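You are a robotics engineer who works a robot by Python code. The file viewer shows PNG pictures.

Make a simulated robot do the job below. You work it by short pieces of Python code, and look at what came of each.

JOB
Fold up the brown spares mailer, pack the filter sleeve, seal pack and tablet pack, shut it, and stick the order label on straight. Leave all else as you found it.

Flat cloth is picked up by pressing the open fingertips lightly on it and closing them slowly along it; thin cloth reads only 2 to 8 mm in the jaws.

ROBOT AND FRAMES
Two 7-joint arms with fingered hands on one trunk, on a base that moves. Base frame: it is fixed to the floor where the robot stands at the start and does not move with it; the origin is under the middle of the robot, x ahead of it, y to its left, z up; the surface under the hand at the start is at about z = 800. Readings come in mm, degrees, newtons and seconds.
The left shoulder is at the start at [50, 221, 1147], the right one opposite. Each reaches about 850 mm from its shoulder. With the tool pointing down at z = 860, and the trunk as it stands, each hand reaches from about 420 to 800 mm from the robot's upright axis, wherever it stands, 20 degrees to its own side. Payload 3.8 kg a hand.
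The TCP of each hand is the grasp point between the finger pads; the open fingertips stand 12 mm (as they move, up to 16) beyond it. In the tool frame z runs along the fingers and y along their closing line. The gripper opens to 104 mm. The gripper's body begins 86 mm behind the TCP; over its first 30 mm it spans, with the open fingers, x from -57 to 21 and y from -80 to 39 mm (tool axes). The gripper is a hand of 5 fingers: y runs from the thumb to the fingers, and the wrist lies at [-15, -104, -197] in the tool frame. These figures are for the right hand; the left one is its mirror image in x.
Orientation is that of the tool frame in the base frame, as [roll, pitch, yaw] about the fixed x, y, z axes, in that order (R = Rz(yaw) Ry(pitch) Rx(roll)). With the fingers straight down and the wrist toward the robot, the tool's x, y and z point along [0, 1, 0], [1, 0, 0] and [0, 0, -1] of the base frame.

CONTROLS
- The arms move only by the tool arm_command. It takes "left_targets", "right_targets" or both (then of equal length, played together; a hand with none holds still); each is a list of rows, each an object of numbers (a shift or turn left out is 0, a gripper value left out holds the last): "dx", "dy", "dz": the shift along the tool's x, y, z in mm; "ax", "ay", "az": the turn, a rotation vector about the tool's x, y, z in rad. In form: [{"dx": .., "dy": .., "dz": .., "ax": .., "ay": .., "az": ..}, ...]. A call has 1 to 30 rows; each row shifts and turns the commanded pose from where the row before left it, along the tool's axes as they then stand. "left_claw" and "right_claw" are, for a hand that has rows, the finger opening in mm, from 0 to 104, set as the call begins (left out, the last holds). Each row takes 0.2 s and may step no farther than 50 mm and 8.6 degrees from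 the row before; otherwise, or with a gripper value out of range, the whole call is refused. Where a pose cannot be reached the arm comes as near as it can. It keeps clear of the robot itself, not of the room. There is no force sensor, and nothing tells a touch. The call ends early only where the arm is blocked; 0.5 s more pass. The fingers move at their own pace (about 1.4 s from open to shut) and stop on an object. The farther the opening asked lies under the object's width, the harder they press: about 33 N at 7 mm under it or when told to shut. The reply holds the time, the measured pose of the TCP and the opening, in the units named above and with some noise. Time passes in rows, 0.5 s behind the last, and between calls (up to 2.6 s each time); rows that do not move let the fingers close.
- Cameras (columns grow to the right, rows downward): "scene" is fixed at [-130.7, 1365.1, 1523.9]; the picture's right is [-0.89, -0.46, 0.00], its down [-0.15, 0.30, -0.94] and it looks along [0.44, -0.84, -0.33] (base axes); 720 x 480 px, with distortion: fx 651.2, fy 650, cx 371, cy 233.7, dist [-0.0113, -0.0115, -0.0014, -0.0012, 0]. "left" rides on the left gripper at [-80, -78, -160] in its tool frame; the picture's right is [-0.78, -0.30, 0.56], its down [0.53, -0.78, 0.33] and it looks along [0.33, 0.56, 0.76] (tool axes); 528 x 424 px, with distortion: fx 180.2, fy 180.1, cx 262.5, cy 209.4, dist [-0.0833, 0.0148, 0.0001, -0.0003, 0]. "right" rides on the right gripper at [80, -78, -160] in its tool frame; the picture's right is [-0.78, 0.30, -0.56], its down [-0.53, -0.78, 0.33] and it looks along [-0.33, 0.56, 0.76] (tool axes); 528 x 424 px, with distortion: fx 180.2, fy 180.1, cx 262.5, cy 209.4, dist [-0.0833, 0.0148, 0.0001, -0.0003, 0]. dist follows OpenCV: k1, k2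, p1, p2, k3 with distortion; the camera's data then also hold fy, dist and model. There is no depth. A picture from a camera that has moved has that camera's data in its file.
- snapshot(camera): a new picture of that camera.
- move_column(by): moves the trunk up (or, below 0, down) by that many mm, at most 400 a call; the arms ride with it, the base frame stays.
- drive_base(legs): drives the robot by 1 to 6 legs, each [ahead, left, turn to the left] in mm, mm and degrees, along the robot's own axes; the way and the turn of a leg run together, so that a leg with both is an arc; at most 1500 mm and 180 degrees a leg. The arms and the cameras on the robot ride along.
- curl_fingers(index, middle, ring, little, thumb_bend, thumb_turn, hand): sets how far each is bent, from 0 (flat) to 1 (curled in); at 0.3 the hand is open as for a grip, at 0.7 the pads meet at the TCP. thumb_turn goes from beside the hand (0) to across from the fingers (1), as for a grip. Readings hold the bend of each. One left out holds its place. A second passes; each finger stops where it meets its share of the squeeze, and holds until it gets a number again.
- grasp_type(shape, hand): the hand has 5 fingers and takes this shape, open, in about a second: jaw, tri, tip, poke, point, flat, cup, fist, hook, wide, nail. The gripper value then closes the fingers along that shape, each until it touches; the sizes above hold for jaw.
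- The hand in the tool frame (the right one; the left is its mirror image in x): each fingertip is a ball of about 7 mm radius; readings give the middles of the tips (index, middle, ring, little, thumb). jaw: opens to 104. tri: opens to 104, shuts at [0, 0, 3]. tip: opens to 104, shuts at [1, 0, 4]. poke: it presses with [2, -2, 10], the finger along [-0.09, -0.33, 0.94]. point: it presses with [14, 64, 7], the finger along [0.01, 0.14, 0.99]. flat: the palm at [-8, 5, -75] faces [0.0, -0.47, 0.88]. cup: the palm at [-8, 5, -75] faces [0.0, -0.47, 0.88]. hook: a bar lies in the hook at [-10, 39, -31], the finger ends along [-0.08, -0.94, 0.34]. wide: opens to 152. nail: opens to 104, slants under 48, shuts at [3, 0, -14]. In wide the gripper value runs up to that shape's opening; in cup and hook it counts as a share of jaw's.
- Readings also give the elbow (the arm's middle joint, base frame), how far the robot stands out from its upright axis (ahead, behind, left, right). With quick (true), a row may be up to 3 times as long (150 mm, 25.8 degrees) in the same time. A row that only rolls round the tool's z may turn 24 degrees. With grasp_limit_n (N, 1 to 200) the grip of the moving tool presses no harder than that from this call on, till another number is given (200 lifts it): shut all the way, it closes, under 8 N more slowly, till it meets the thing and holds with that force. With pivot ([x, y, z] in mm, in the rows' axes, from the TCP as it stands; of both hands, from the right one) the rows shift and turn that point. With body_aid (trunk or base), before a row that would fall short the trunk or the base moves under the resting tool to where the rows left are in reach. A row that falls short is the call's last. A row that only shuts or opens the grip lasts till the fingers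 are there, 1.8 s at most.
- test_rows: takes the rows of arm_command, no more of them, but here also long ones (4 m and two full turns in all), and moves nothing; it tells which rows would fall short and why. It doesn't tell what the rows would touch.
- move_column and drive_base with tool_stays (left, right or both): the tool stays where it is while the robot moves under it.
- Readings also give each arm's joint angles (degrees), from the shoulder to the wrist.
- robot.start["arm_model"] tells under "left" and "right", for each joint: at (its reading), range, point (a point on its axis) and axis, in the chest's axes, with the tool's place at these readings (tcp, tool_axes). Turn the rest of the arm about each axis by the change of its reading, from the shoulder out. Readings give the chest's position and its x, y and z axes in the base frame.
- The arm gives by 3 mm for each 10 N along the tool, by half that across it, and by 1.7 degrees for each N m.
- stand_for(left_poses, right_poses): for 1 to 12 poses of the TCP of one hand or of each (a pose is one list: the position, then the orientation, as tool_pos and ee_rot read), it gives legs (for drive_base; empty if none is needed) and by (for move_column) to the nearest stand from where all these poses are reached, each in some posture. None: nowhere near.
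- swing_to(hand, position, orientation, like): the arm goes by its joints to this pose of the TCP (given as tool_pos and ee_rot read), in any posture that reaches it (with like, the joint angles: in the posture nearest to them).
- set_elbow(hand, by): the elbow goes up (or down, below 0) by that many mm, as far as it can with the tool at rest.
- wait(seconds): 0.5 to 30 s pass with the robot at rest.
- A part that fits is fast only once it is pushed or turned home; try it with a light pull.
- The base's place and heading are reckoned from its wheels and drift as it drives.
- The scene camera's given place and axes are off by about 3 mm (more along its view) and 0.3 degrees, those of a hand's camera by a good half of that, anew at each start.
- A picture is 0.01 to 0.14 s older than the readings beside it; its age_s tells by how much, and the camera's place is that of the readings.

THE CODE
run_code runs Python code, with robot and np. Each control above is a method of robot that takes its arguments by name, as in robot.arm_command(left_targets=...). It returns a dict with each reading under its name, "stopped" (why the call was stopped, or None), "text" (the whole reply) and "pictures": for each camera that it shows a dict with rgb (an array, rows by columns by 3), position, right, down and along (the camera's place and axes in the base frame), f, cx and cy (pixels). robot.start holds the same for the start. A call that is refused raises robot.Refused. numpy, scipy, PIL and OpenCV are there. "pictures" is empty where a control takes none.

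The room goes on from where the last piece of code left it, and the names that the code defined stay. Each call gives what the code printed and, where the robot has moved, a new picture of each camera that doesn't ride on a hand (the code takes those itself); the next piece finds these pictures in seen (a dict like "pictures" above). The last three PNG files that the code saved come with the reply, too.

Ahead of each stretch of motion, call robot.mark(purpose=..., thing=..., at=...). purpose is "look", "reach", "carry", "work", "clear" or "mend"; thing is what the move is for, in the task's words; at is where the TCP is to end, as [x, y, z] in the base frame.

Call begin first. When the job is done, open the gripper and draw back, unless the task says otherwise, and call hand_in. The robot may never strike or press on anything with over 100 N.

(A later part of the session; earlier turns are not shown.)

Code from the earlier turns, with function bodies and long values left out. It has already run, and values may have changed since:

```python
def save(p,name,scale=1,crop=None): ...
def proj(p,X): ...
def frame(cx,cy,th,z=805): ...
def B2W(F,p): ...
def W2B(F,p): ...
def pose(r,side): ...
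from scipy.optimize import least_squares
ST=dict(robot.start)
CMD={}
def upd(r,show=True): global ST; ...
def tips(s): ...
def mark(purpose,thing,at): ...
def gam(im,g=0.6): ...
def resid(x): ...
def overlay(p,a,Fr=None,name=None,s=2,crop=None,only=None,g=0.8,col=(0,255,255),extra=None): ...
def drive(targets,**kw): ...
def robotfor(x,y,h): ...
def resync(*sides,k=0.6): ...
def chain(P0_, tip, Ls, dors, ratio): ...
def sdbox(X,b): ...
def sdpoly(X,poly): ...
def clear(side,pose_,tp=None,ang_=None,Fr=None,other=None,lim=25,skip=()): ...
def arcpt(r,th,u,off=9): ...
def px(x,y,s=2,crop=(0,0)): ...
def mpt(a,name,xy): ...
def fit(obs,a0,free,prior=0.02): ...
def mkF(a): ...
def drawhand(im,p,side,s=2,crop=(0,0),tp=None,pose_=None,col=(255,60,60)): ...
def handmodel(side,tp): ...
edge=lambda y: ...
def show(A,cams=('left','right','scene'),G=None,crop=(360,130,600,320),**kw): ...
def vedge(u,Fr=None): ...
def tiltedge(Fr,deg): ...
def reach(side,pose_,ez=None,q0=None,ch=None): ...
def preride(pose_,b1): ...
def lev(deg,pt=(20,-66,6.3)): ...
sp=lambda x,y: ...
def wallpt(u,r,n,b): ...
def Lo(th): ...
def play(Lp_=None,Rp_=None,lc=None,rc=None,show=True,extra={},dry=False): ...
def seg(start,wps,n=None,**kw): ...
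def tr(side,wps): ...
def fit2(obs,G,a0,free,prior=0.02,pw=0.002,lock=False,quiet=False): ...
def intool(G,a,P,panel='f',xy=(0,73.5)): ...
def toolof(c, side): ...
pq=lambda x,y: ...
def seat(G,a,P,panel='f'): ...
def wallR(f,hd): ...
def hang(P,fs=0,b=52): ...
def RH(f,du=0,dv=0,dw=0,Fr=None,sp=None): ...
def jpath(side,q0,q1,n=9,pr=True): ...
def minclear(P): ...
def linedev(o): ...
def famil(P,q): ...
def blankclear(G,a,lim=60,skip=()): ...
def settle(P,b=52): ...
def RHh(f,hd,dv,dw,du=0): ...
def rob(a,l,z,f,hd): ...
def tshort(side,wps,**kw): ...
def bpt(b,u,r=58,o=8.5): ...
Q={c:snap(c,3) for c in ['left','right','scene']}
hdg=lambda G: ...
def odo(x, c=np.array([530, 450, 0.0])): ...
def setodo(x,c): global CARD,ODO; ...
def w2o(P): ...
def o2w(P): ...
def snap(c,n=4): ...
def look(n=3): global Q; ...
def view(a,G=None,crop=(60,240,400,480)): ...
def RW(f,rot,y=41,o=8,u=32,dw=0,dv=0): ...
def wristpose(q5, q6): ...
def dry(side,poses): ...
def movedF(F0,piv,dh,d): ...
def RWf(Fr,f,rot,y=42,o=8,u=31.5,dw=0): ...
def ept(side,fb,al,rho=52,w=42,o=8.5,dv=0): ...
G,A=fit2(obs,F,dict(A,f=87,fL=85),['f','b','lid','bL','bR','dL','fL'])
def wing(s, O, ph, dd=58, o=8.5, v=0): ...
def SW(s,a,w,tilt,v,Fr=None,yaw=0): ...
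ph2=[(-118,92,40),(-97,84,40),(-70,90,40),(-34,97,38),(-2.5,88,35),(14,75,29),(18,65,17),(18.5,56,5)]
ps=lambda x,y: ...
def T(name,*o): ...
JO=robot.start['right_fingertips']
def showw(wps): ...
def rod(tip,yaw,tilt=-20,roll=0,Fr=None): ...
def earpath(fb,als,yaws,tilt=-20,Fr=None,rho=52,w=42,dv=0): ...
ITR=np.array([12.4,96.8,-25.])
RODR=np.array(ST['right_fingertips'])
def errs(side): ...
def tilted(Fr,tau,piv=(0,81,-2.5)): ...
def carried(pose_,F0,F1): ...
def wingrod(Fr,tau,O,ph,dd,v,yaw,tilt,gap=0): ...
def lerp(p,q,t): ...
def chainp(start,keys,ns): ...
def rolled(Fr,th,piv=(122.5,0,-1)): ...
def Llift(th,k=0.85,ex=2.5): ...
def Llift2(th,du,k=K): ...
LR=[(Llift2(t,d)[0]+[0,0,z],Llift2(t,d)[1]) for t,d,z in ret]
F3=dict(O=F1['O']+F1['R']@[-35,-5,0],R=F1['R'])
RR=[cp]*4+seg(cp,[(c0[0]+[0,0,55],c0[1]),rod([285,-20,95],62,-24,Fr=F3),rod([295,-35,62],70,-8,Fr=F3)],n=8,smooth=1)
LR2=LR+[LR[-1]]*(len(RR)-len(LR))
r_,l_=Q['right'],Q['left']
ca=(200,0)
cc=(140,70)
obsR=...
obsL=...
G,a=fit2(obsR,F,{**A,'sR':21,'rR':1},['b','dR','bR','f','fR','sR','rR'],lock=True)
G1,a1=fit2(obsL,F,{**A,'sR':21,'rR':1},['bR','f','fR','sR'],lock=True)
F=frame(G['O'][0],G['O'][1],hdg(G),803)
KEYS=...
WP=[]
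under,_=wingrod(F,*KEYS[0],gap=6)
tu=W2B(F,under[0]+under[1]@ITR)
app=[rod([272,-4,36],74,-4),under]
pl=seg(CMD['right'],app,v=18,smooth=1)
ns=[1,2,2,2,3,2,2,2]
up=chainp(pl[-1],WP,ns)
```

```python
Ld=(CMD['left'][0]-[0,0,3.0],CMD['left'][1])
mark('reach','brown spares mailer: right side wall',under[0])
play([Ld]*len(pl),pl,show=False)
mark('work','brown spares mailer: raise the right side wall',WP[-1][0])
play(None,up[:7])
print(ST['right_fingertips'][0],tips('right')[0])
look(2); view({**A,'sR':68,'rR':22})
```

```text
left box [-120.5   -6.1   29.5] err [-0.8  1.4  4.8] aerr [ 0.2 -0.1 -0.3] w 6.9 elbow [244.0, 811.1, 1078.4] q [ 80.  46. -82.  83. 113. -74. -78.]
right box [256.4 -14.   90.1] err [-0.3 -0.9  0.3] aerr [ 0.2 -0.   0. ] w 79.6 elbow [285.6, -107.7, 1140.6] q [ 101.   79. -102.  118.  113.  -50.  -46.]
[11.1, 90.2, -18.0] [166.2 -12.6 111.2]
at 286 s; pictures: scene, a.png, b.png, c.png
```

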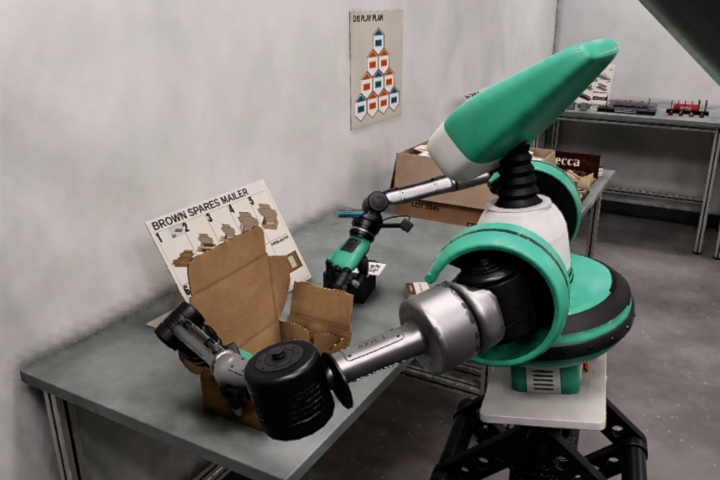

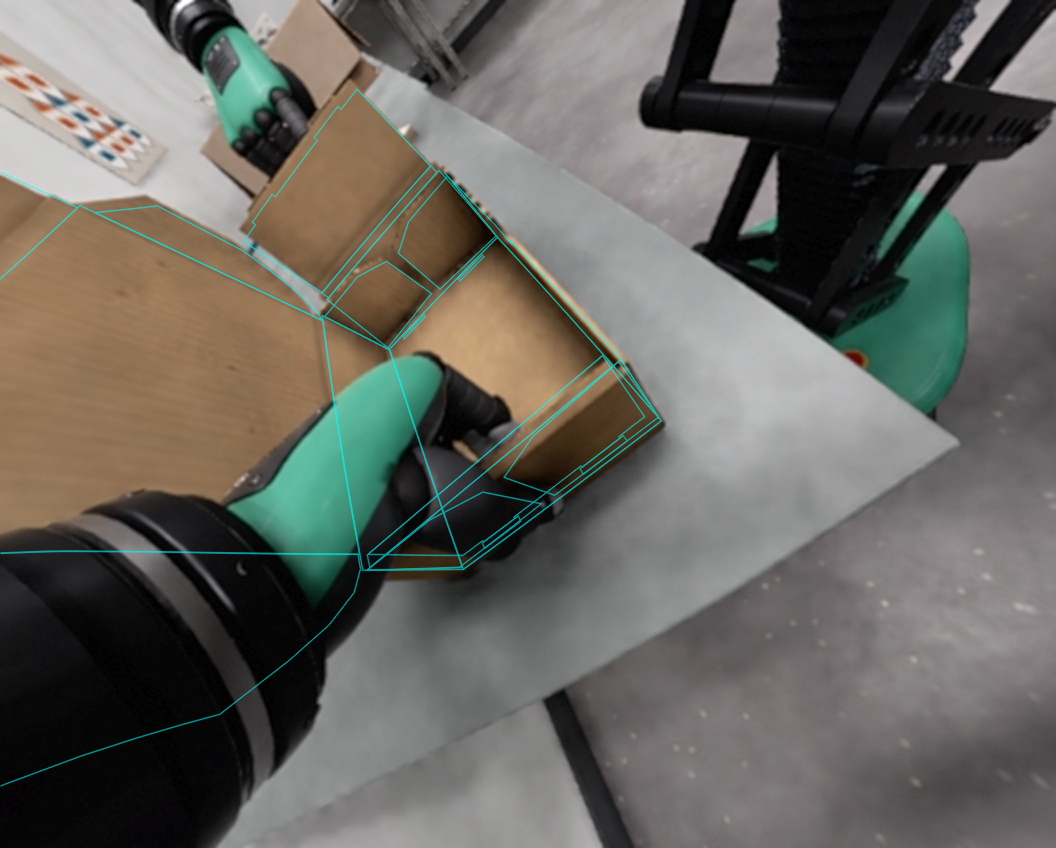

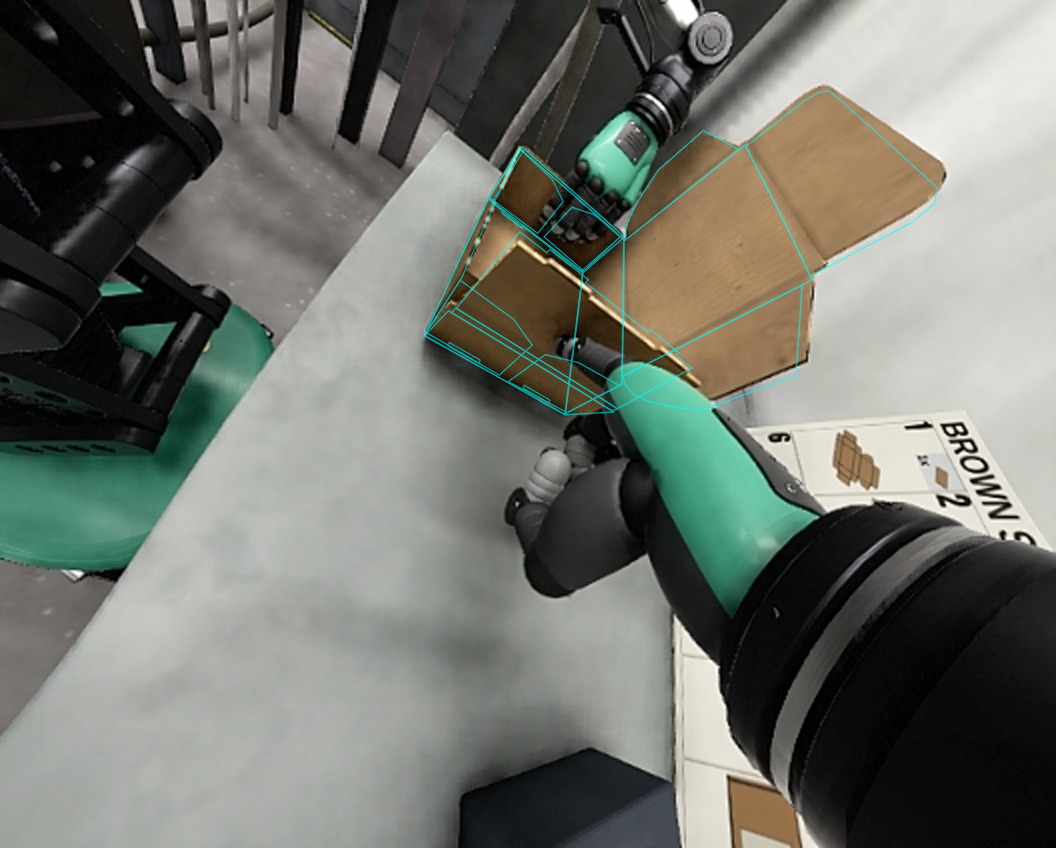

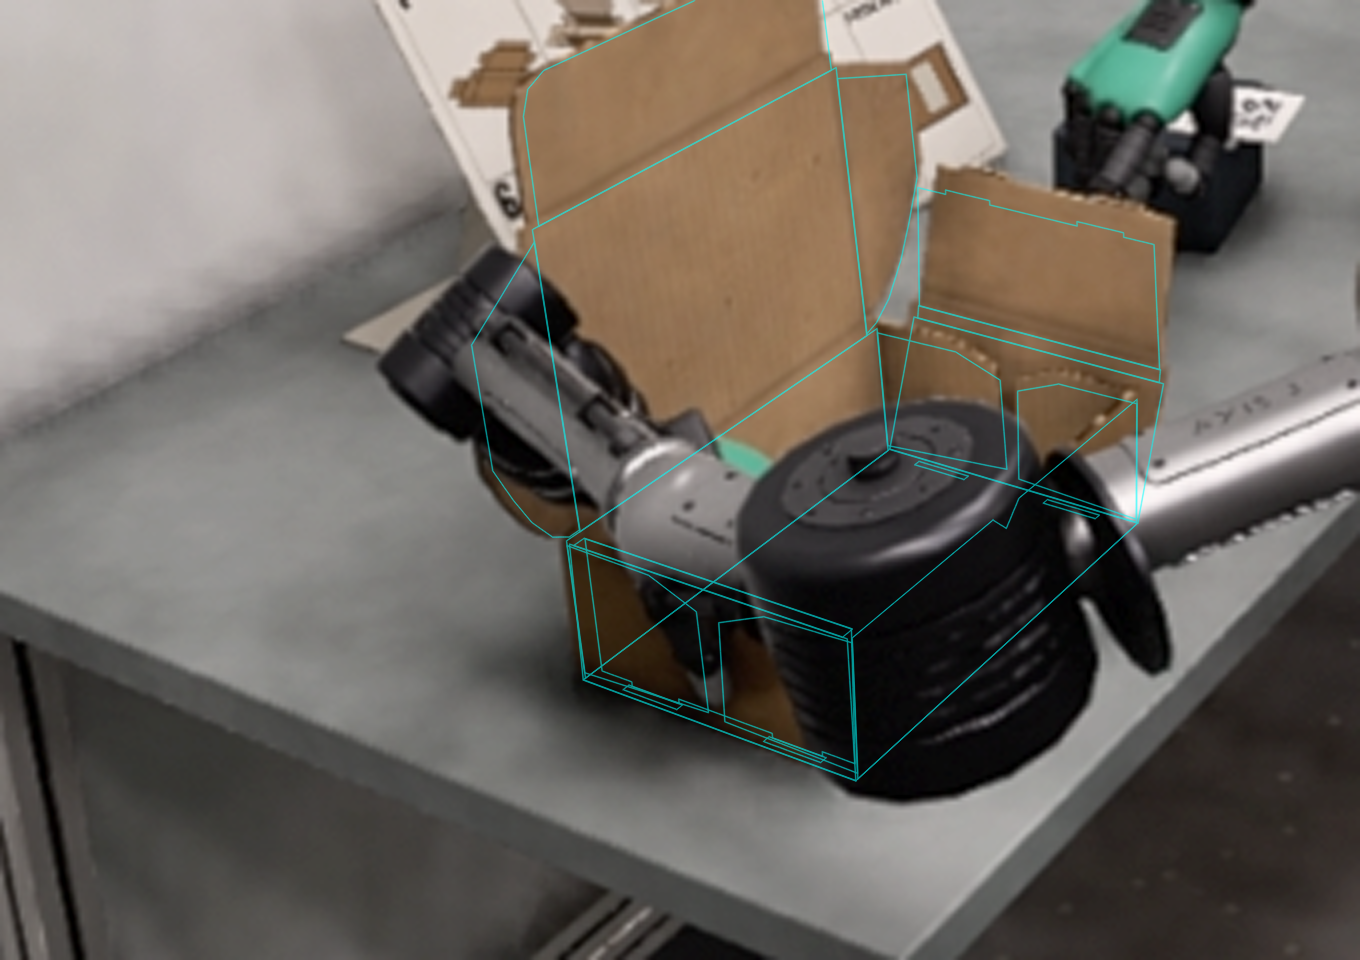

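```python
play(None,up[7:12])
print(ST['right_fingertips'][0],tips('right')[0])
look(2); view({**A,'sR':90,'rR':60})
```

```text
left box [-120.2   -6.    29.3] err [-0.5  1.5  4.6] aerr [ 0.2 -0.1 -0.3] w 7.7 elbow [246.8, 814.2, 1080.0] q [ 81.  46. -82.  83. 113. -74. -77.]
right box [179.2  -9.4 105.8] err [-1.8  0.7 -0.9] aerr [0.2 0.5 0.2] w 85.0 elbow [368.8, -43.5, 1163.9] q [ 108.   58. -104.  114.  102.  -59.  -23.]
[8.3, 97.5, -25.5] [ 78.3  -7.5 111.3]
at 288 s; pictures: scene, a.png, b.png, c.png
```

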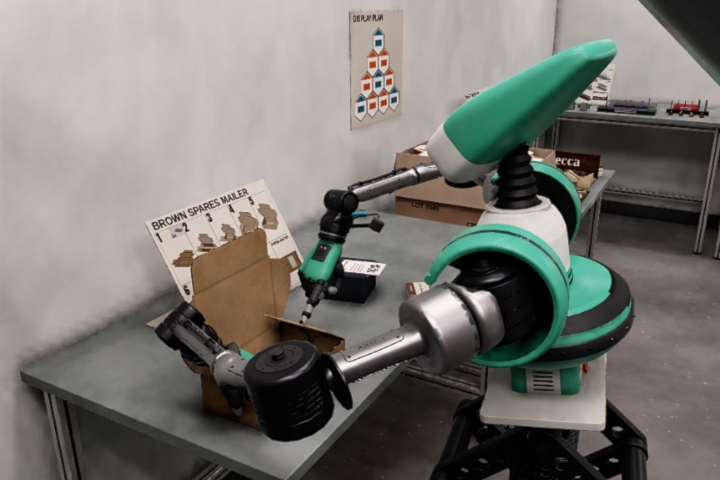

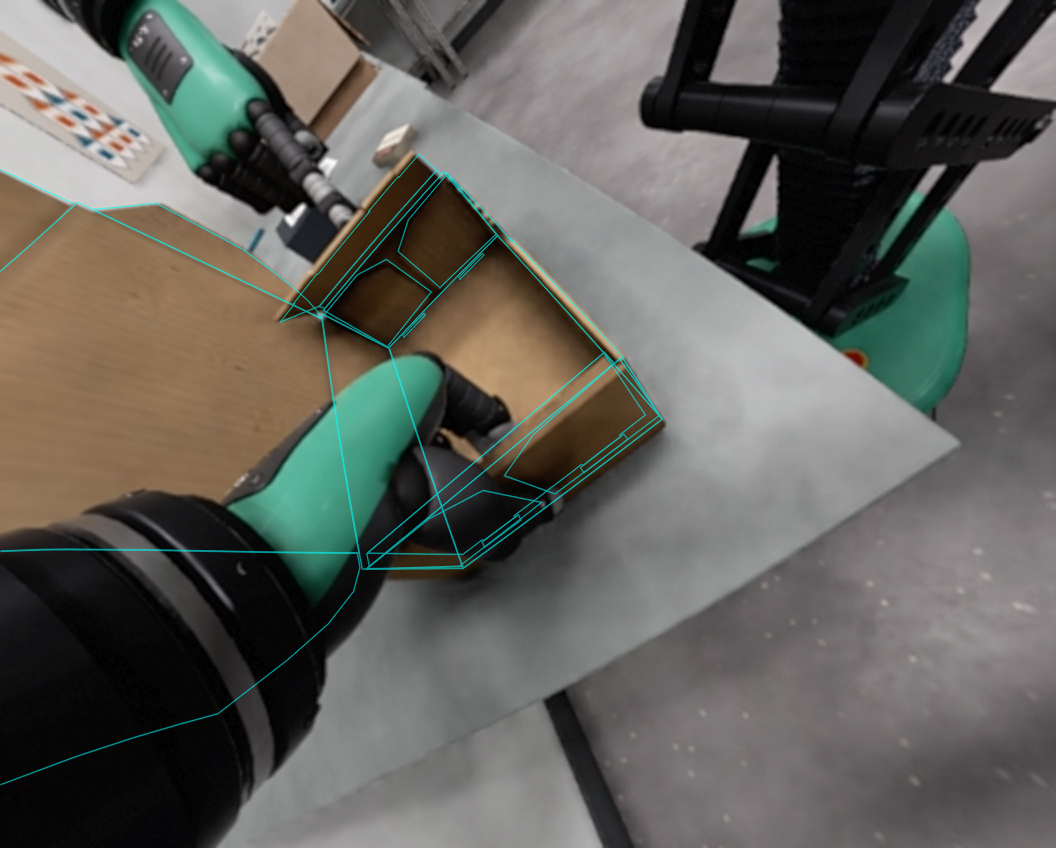

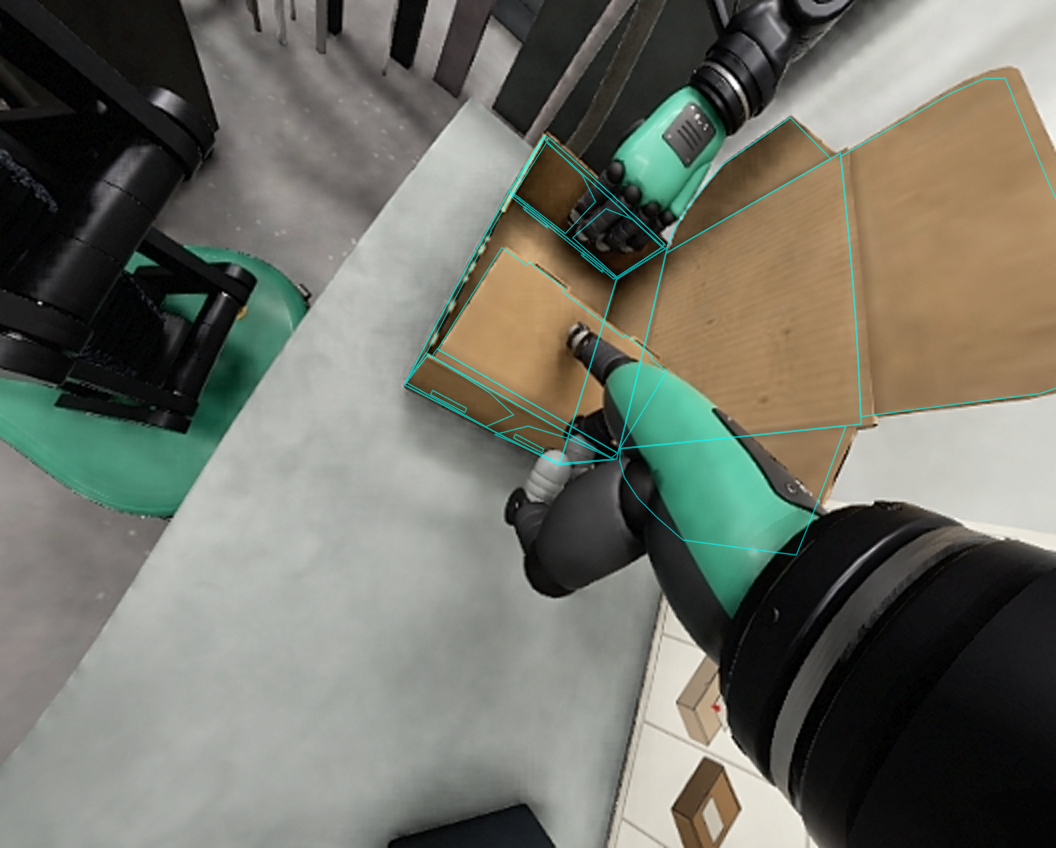

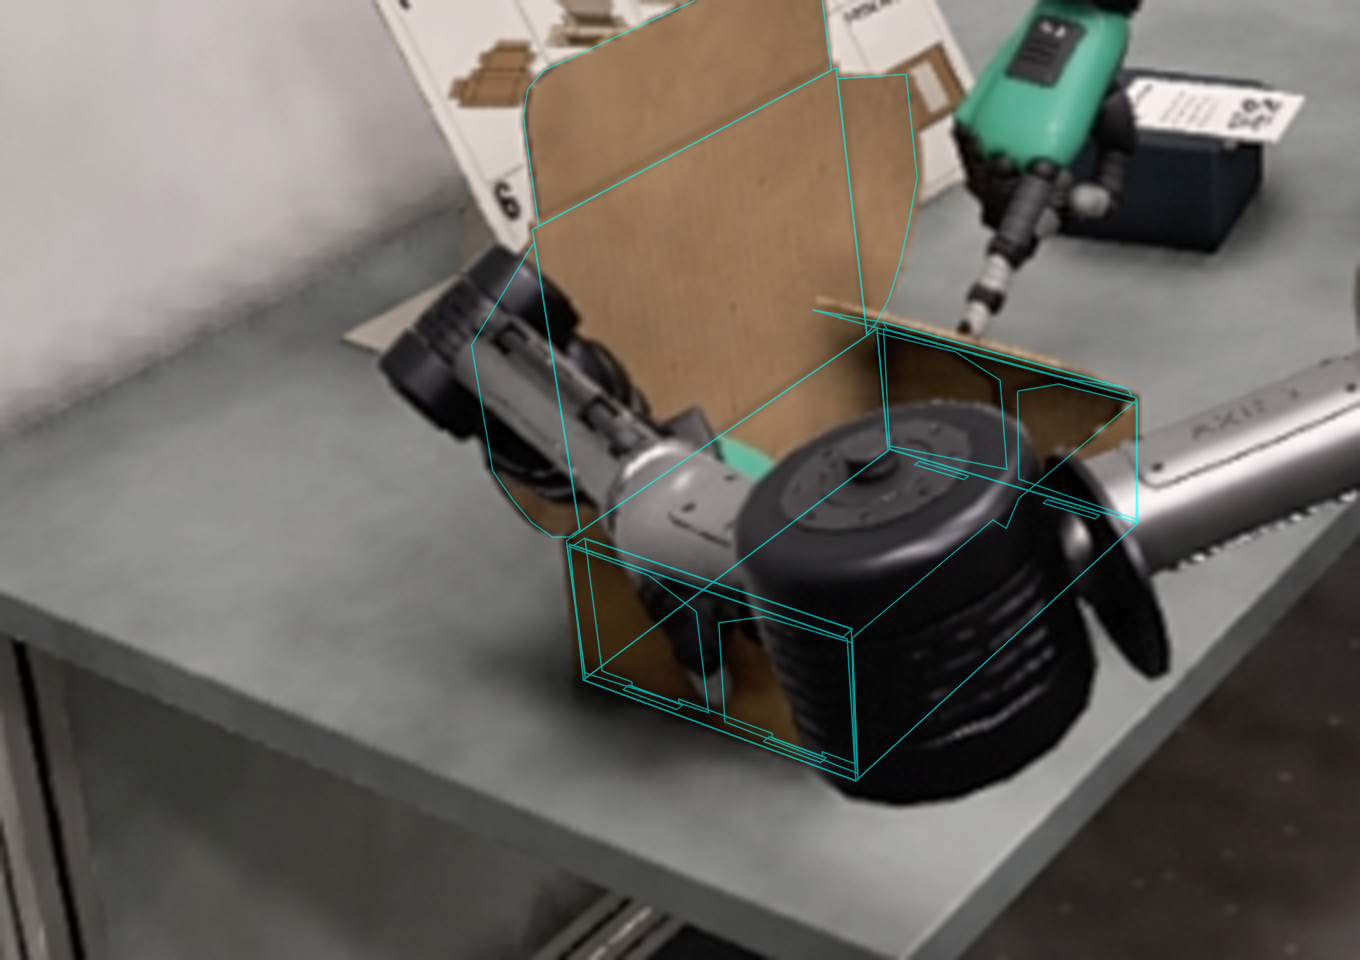

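```python
K2=[(0,91,88,54,-12,84,-22),(0,91,106,54,-12,84,-29),(0,91,122,53,-12,84,-36)]
W2=[wingrod(F,*k)[0] for k in K2]
K3=[(0,91,95,54,-12,85,-26),(0,88,66,54,-14,86,-14),(0,68,56,52,-15,87,0),(0,45,50,50,-16,88,14)]
W3=[wingrod(F,*k)[0] for k in K3]
Js=SW(1,-136,96,40,-18)
dn=chainp(CMD['right'],W2,[2,2,2]); bk=chainp(dn[-1],W3,[2,2,3,3]); bk+=seg(bk[-1],[Js],ease=False)
for p in bk[-5:]: print(W2B(F,p[0]+p[1]@ITR).round(),clear('right',p,RODR,{**A,'sR':44,'rR':52},F,lim=25))
print(dry('right',dn+bk),reach('right',Js))
print('open jaw at start:',clear('right',Js,JO,{**A,'sR':44,'rR':52},F,lim=40))
J45=np.array([[6.3,30,3.7],[-10.8,30,3.5],[-27.7,30,0.1],[-43,31,-12.5],[0,-31,3]])
for (a_,w_,t_),(O,ph) in zip(ph2,[(44,52),(44,52),(52,52),(72,55),(88,68),(90,95),(90,120),(90,133)]):
    p=SW(1,a_,w_,t_,-18); print((a_,w_,t_),reach('right',p,1120),clear('right',p,J45,{**A,'sR':O,'rR':ph},F,other=(pose(ST,'left'),None),lim=22))
```

```text
[184. -19. 119.] iR:index 6
[187. -22. 134.] iR:index 11
[191. -25. 149.] iR:index 21
[195. -28. 164.] 
[199. -30. 177.] 
every row is in reach q [  43   81  -56  103  164  -57 -104] e 0/0 el [ 253. -117. 1095.]
open jaw at start: iR:middle 33,index 34,ring 36
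(-118, 92, 40) q [  49   80  -63  104  164  -54 -104] e 0/0 el [ 261. -114. 1092.] 
(-97, 84, 40) q [  54   78  -69  105  164  -51 -104] e 0/0 el [ 271. -108. 1087.] iR:index 13,middle 13,ring 15
(-70, 90, 40) q [  62   76  -76  107  164  -47 -103] e 0/0 el [ 283. -102. 1087.] iR:index 0,middle 0,ring 3
(-34, 97, 38) q [  77   72  -91  109  164  -40 -100] e 0/0 el [ 305.  -92. 1098.] iR:index 3,middle 3,ring 6
(-2.5, 88, 35) q [  87   67 -102  110  164  -33  -98] e 0/0 el [ 330.  -75. 1107.] fR:thumb 17 | sR:thumb 15 | rR:thumb 16 | iR:index 3,middle 4,ring 7
(14, 75, 29) q [  94   63 -109  110  157  -29  -89] e 0/0 el [ 350.  -60. 1119.] fR:thumb 3 | bR:thumb 18 | sR:thumb 3 | rR:thumb 11 | iR:index 3,middle 3,ring 6
(18, 65, 17) q [  94   59 -104  111  126  -31  -57] e 0/0 el [ 364.  -46. 1120.] fR:thumb 2 | bR:thumb 17 | sR:thumb 2 | rR:thumb 13 | iR:index 7,middle 7,ring 9
(18.5, 56, 5) q [  94   54 -100  111  106  -40  -35] e 0/0 el [ 381.  -26. 1120.] fR:thumb 3 | bR:thumb 18 | sR:thumb 4 | rR:thumb 13 | iR:index 5,middle 5,ring 8
at 288 s; pictures: scene
```

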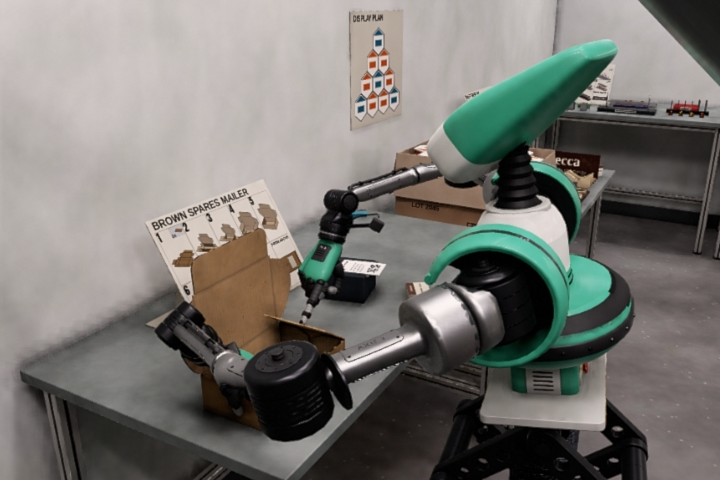

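```python
Js=SW(1,-126,98,32,-18)
bk=chainp(dn[-1],W3,[2,2,3,3]); bk+=seg(bk[-1],[Js],ease=False)
print('open jaw at start:',clear('right',Js,JO,{**A,'sR':44,'rR':52},F,lim=40), '| rod:',clear('right',Js,RODR,{**A,'sR':44,'rR':52},F,lim=40))
t=dry('right',dn+bk); print(t); assert 'every' in t
play(None,dn); e=errs('right'); print(e,ST['right_fingertips'][0])
look(1); overlay(Q['left'],{**A,'sR':90,'rR':120},F,'d.png',3,(130,50,380,320))
if e[0]<4:
    mark('reach','brown spares mailer: right side wall, to roll it with the whole hand',SW(1,-72,92,32,-18)[0])
    play(None,bk,show=False)
    upd(robot.grasp_type(shape='jaw',hand='right'))
    print(ST['right_fingertips'])
    look(2); overlay(Q['left'],{**A,'sR':44,'rR':52},F,'a.png',3,(130,50,380,320)); overlay(Q['right'],{**A,'sR':44,'rR':52},F,'b.png')
```

```text
open jaw at start: iR:middle 18,index 20,ring 20 | rod: iR:index 34
every row is in reach
left box [-120.1   -6.3   29.2] err [-0.4  1.2  4.5] aerr [ 0.2 -0.2 -0.3] w 7.0 elbow [246.8, 814.2, 1080.0] q [ 81.  46. -82.  83. 113. -74. -77.]
right box [157.7 -10.7  94.4] err [-3.1 -1.3 -0.3] aerr [-0.1  0.8  0.5] w 82.6 elbow [424.7, 49.6, 1183.7] q [ 110.   36. -107.  103.   98.  -76.  -11.]
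(np.float64(3.42352626776366), np.float64(0.9795060129450284)) [2.9, 94.0, -23.0]
left box [-120.1   -6.1   28.7] err [-0.4  1.4  4. ] aerr [ 0.2 -0.  -0.3] w 7.1 elbow [244.1, 812.9, 1082.4] q [ 80.  46. -83.  83. 113. -74. -78.]
right box [244.8 -18.5  96.7] err [-2.7 -0.5 -1.3] aerr [0.3 0.2 0.3] w 96.2 elbow [264.8, -116.6, 1122.8] q [ 80.  82. -93. 107. 160. -51. -98.]
[[5.7, 59.8, 1.4], [-11.4, 52.5, 3.7], [-27.0, 54.1, 2.1], [-43.1, 47.2, -13.7], [0.1, -58.0, 1.9]]
at 295 s; pictures: scene, d.png, a.png, b.png
```

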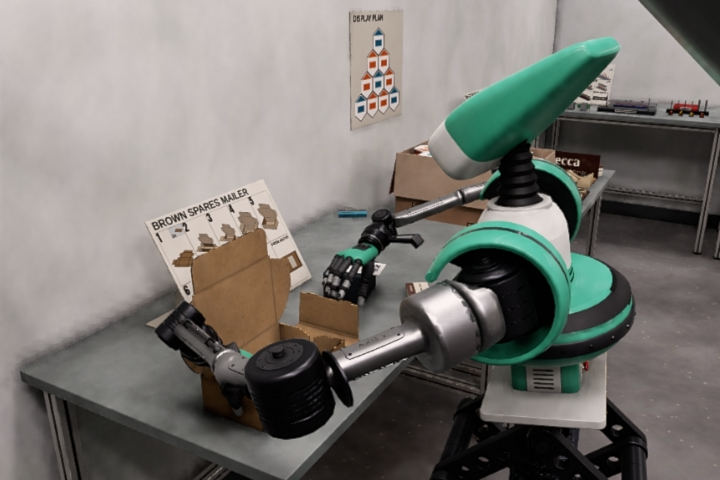

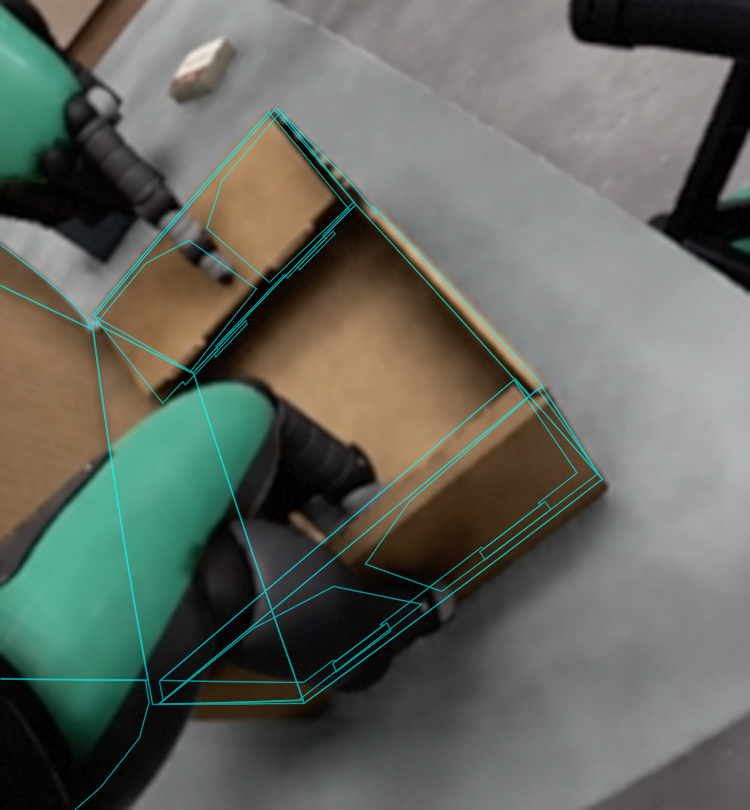

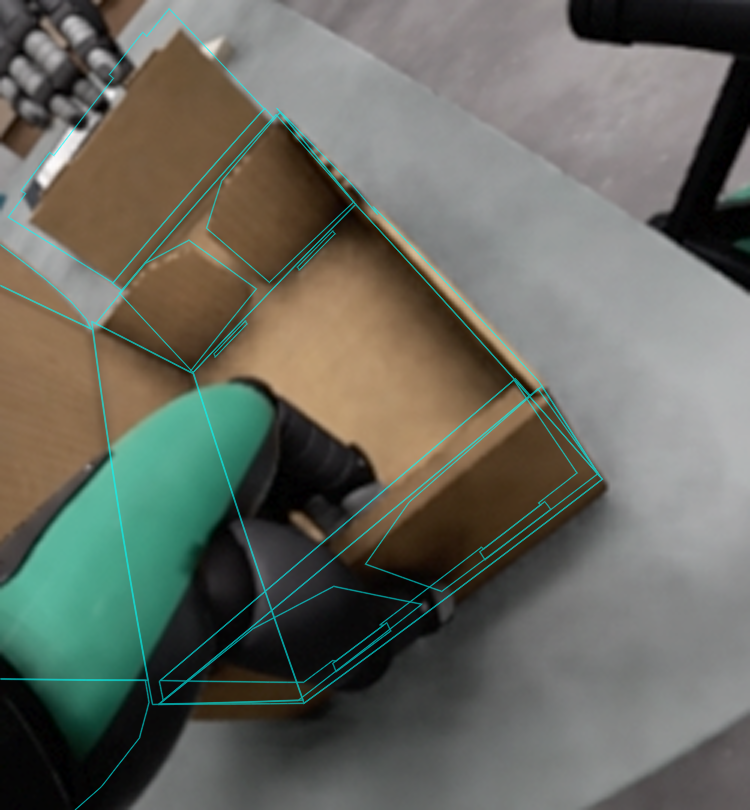

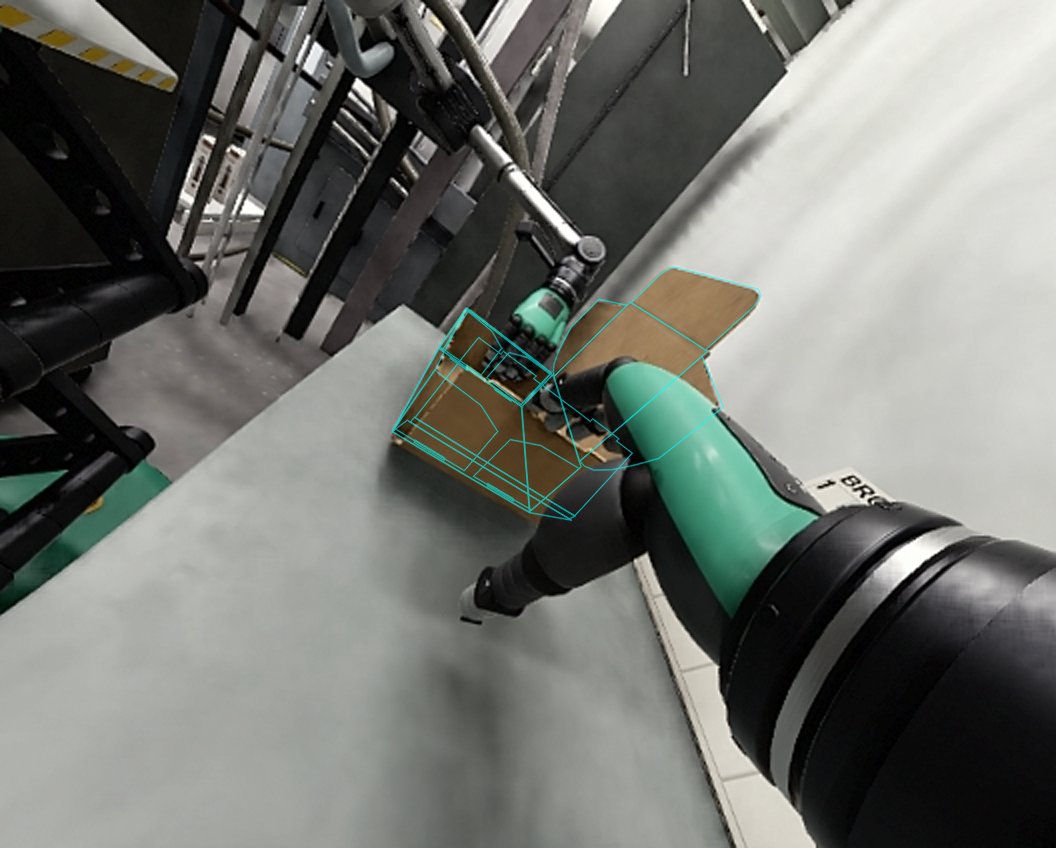

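```python
resync('right',k=0.8)
ph3=[(-100,86,32),(-72,86,32),(-36,96,32),(-4,90,30),(13,77,25),(18,66,16),(18,58,6)]
wp=[SW(1,a_,w_,t_,-16) for a_,w_,t_ in ph3]
pl=chainp(CMD['right'],wp,[3,2,2,2,2,2,2])
t=dry('right',pl); print(t); assert 'every' in t
mark('work','brown spares mailer: roll the right inner wall',SW(1,5,30,2,-14)[0])
play(None,pl,rc=45,extra=dict(grasp_limit_n=200))
print(tips('right'))
look(2); overlay(Q['left'],{**A,'sR':90,'rR':130},F,'a.png',3,(130,50,380,320)); overlay(Q['right'],{**A,'sR':90,'rR':130},F,'b.png')
```

```text
every row is in reach
left box [-120.5   -6.9   28.7] err [-0.8  0.6  4. ] aerr [ 0.1 -0.  -0.3] w 7.2 elbow [243.9, 815.6, 1080.0] q [ 80.  46. -83.  83. 113. -74. -78.]
right box [107.2 -16.2  57.8] err [ 3.7 -0.2 -0.2] aerr [-0.3 -1.3 -0.3] w 65.1 elbow [388.0, -24.3, 1148.1] q [ 102.   53. -110.  110.  112.  -36.  -38.]
[[ 78.4 -22.4  56. ]
 [ 76.7  -5.   56.1]
 [ 77.1  11.1  59.9]
 [ 75.8  26.8  71.1]
 [161.  -15.7  51.2]]
at 299 s; pictures: scene, a.png, b.png
```

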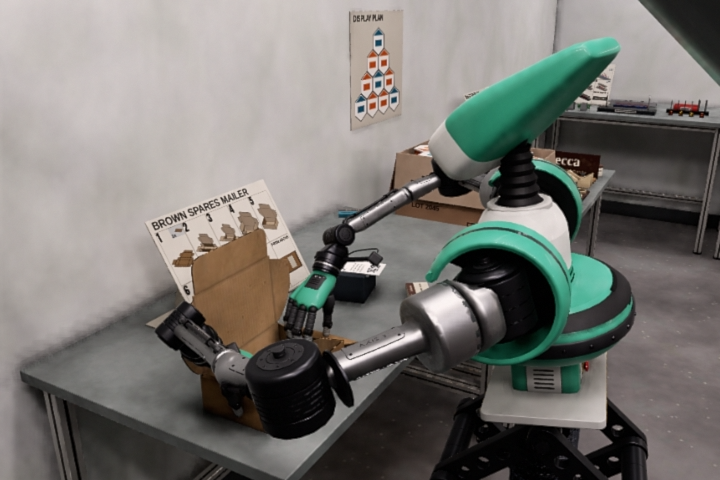

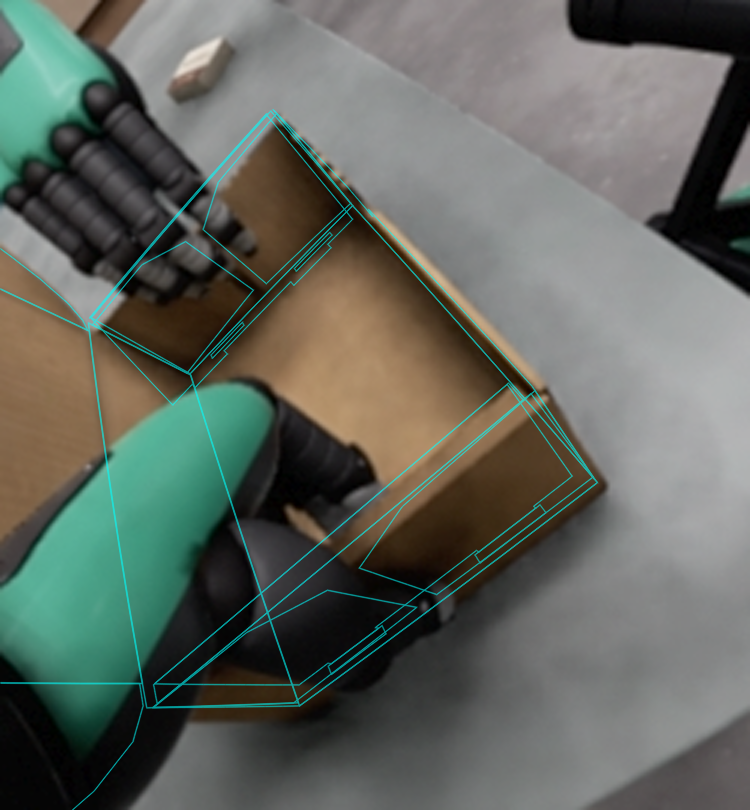

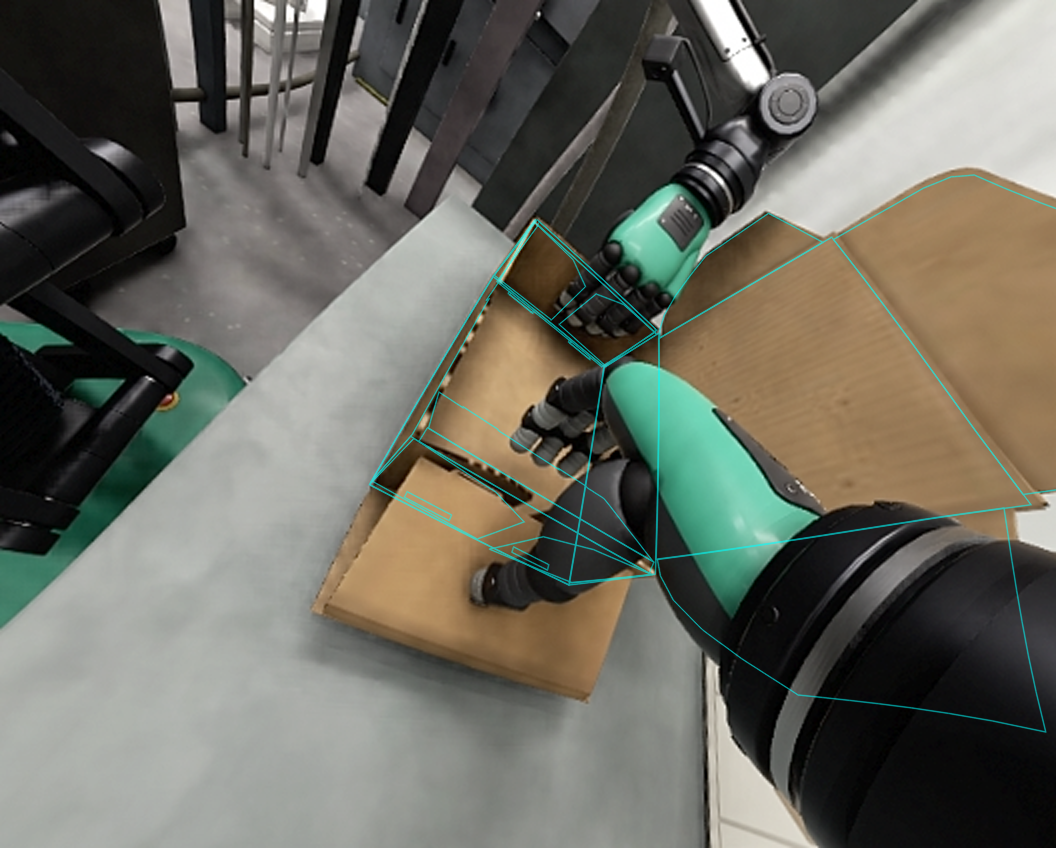

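```python
look(3); r_=Q['right']
save(gam(r_['rgb'],0.8),'a.png',5,(140,190,340,370))
def fitang(obs,Fr,a0,free):
    s=least_squares(lambda x:np.concatenate([proj(c,B2W(Fr,mpt({**a0,**dict(zip(free,x))},n,xy)))-uv for c,uv,n,xy in obs]),[a0[k] for k in free]); print(dict(zip(free,s.x.round(1))),s.fun.round(1)); return {**a0,**dict(zip(free,s.x))}
a=fitang([(r_,px(313,608),'sR',(-78.5,73.5)),(r_,px(588,700),'sR',(78.5,73.5)),(r_,px(420,458),'iR',(-73,71,-2))],F,{**A,'sR':20,'rR':130},['sR','rR'])
```

```text
{'sR': np.float64(25.5), 'rR': np.float64(117.1)} [-2.5 -4.7 -2.6 -2.  -0.9  0. ]
at 299 s; pictures: a.png
```

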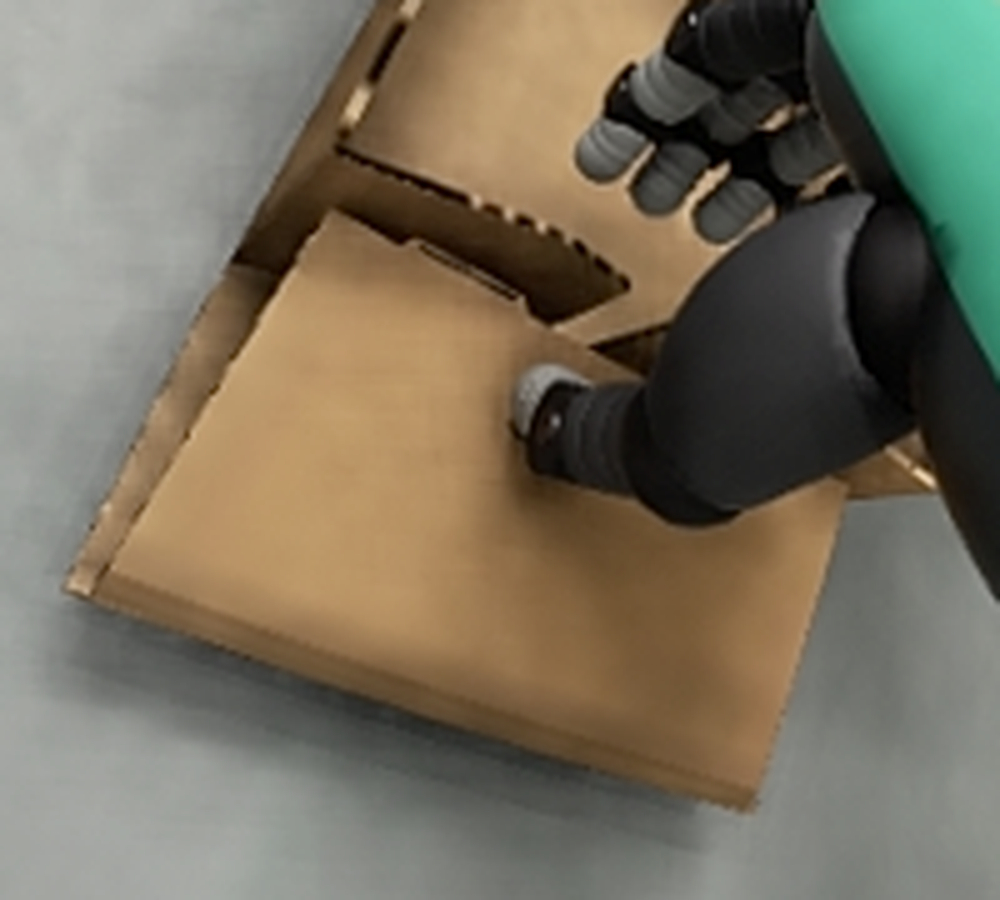

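```python
def SWy(a,w,tilt,yaw,v=-16): return SW(1,a,w,tilt,v,yaw=yaw)
J25=np.array([[6.3,20,3.7],[-10.8,20,3.5],[-27.6,21,0.1],[-42.5,22,-12.3],[0,-20,3]])
out1=[SWy(14,100,8,0)+(20,),SWy(-12,142,14,-2),SWy(-75,146,24,-6)]
out2=[SWy(-112,115,33,-10),SWy(-108,62,38,-12)]
p1=seg(CMD['right'],out1,smooth=1,ease=False); p2=seg(p1[-1],out2,v=25,smooth=1)
aa={**A,'sR':36,'rR':66}
for p in p1[3:]: print(W2B(F,p[0]).round(),clear('right',p,J45,aa,F,lim=20))
for p in p2: print(W2B(F,p[0]).round(),clear('right',p,J45,aa,F,lim=25))
fw=[(-84,54,38,-12),(-66,64,40,-12),(-44,74,42,-12),(-20,78,44,-10),(0,76,44,-8)]
pf_=[SWy(*k) for k in fw]
for k,p,(O,ph) in zip(fw,pf_,[(36,66),(48,68),(64,70),(78,72),(90,76)]): print(k,reach('right',p,1120),clear('right',p,J25,{**A,'sR':O,'rR':ph},F,lim=25))
print(dry('right',p1+p2+chainp(p2[-1],pf_,[2]*5)))
```

```text
[138. -16. 136.] iR:thumb -2
[166. -16. 144.] iR:thumb 19
[196. -16. 146.] 
[206. -16. 138.] iR:index 21,middle 22
[219. -16. 126.] iR:index 21,middle 23
[230. -16. 111.] 
[232. -16.  92.] iR:index 24
[230. -16.  75.] iR:index 20,middle 23
[230. -16.  62.] iR:index 17,middle 20
(-84, 54, 38, -12) q [  36   78  -57  111  164  -33 -106] e 0/0 el [ 254. -114. 1079.] sR:index 13,middle 14,ring 19 | rR:index 6,middle 7,ring 13 | iR:index -2,middle 1,ring 7
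(-66, 64, 40, -12) q [  36   76  -56  113  164  -32 -106] e 0/0 el [ 257. -111. 1072.] sR:index 11,middle 12,ring 16 | rR:middle 5,index 5,ring 9 | iR:index -5,middle -2,ring 4
(-44, 74, 42, -12) q [  38   74  -57  114  164  -30 -106] e 0/0 el [ 264. -106. 1063.] fR:index 24 | sR:middle 11,index 12,ring 14 | rR:middle 4,index 5,ring 7 | iR:index -4,middle -1,ring 5
(-20, 78, 44, -10) q [  42   70  -61  112  164  -30 -106] e 0/0 el [ 277.  -96. 1052.] fR:index 16,middle 23,thumb 23 | bR:ring 21,middle 24 | sR:thumb 10,middle 12,ring 13 | rR:middle 5,ring 6,index 7 | iR:index -4,middle -2,ring 3
(0, 76, 44, -8) q [  49   68  -68  111  164  -29 -106] e 0/0 el [ 294.  -85. 1049.] fR:thumb 3,index 20,middle 25 | bR:thumb 18,ring 22,little 23 | sR:thumb 4,ring 12,middle 13 | rR:ring 5,middle 6,index 8 | iR:index -3,middle -3,ring 1
every row is in reach
at 299 s; pictures: scene
```

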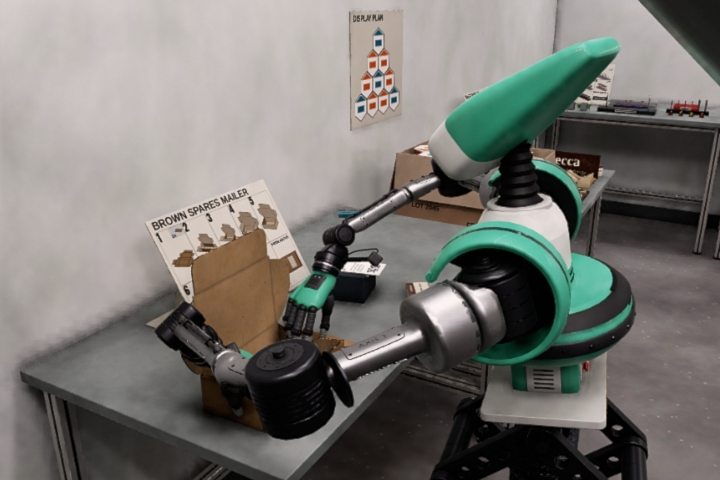

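```python
mark('mend','brown spares mailer: right side wall, take it lower',p2[-1][0])
play(None,p1,show=False)
play(None,p2,rc=25)
print(ST['right_fingertips'])
look(3); overlay(Q['left'],aa,F,'a.png',3,(130,50,380,320)); overlay(Q['right'],aa,F,'b.png'); overlay(Q['scene'],aa,F,'c.png',6,(240,250,400,390))
```

```text
left box [-121.3   -6.8   29.6] err [-1.6  0.7  4.9] aerr [ 0.2 -0.  -0.2] w 7.2 elbow [247.5, 817.0, 1078.9] q [ 81.  47. -84.  83. 114. -74. -77.]
right box [230.7 -16.2  60.8] err [ 1.2 -0.2 -1.2] aerr [-0.2  0.1 -0.1] w 23.0 elbow [241.7, -119.1, 1087.7] q [  23.   82.  -42.  111.  165.  -38. -106.]
[[5.4, 20.8, 3.9], [-10.8, 19.2, 4.6], [-26.4, 19.7, -0.2], [-42.2, 21.9, -12.0], [0.6, -20.9, 2.1]]
at 303 s; pictures: scene, a.png, b.png, c.png
```

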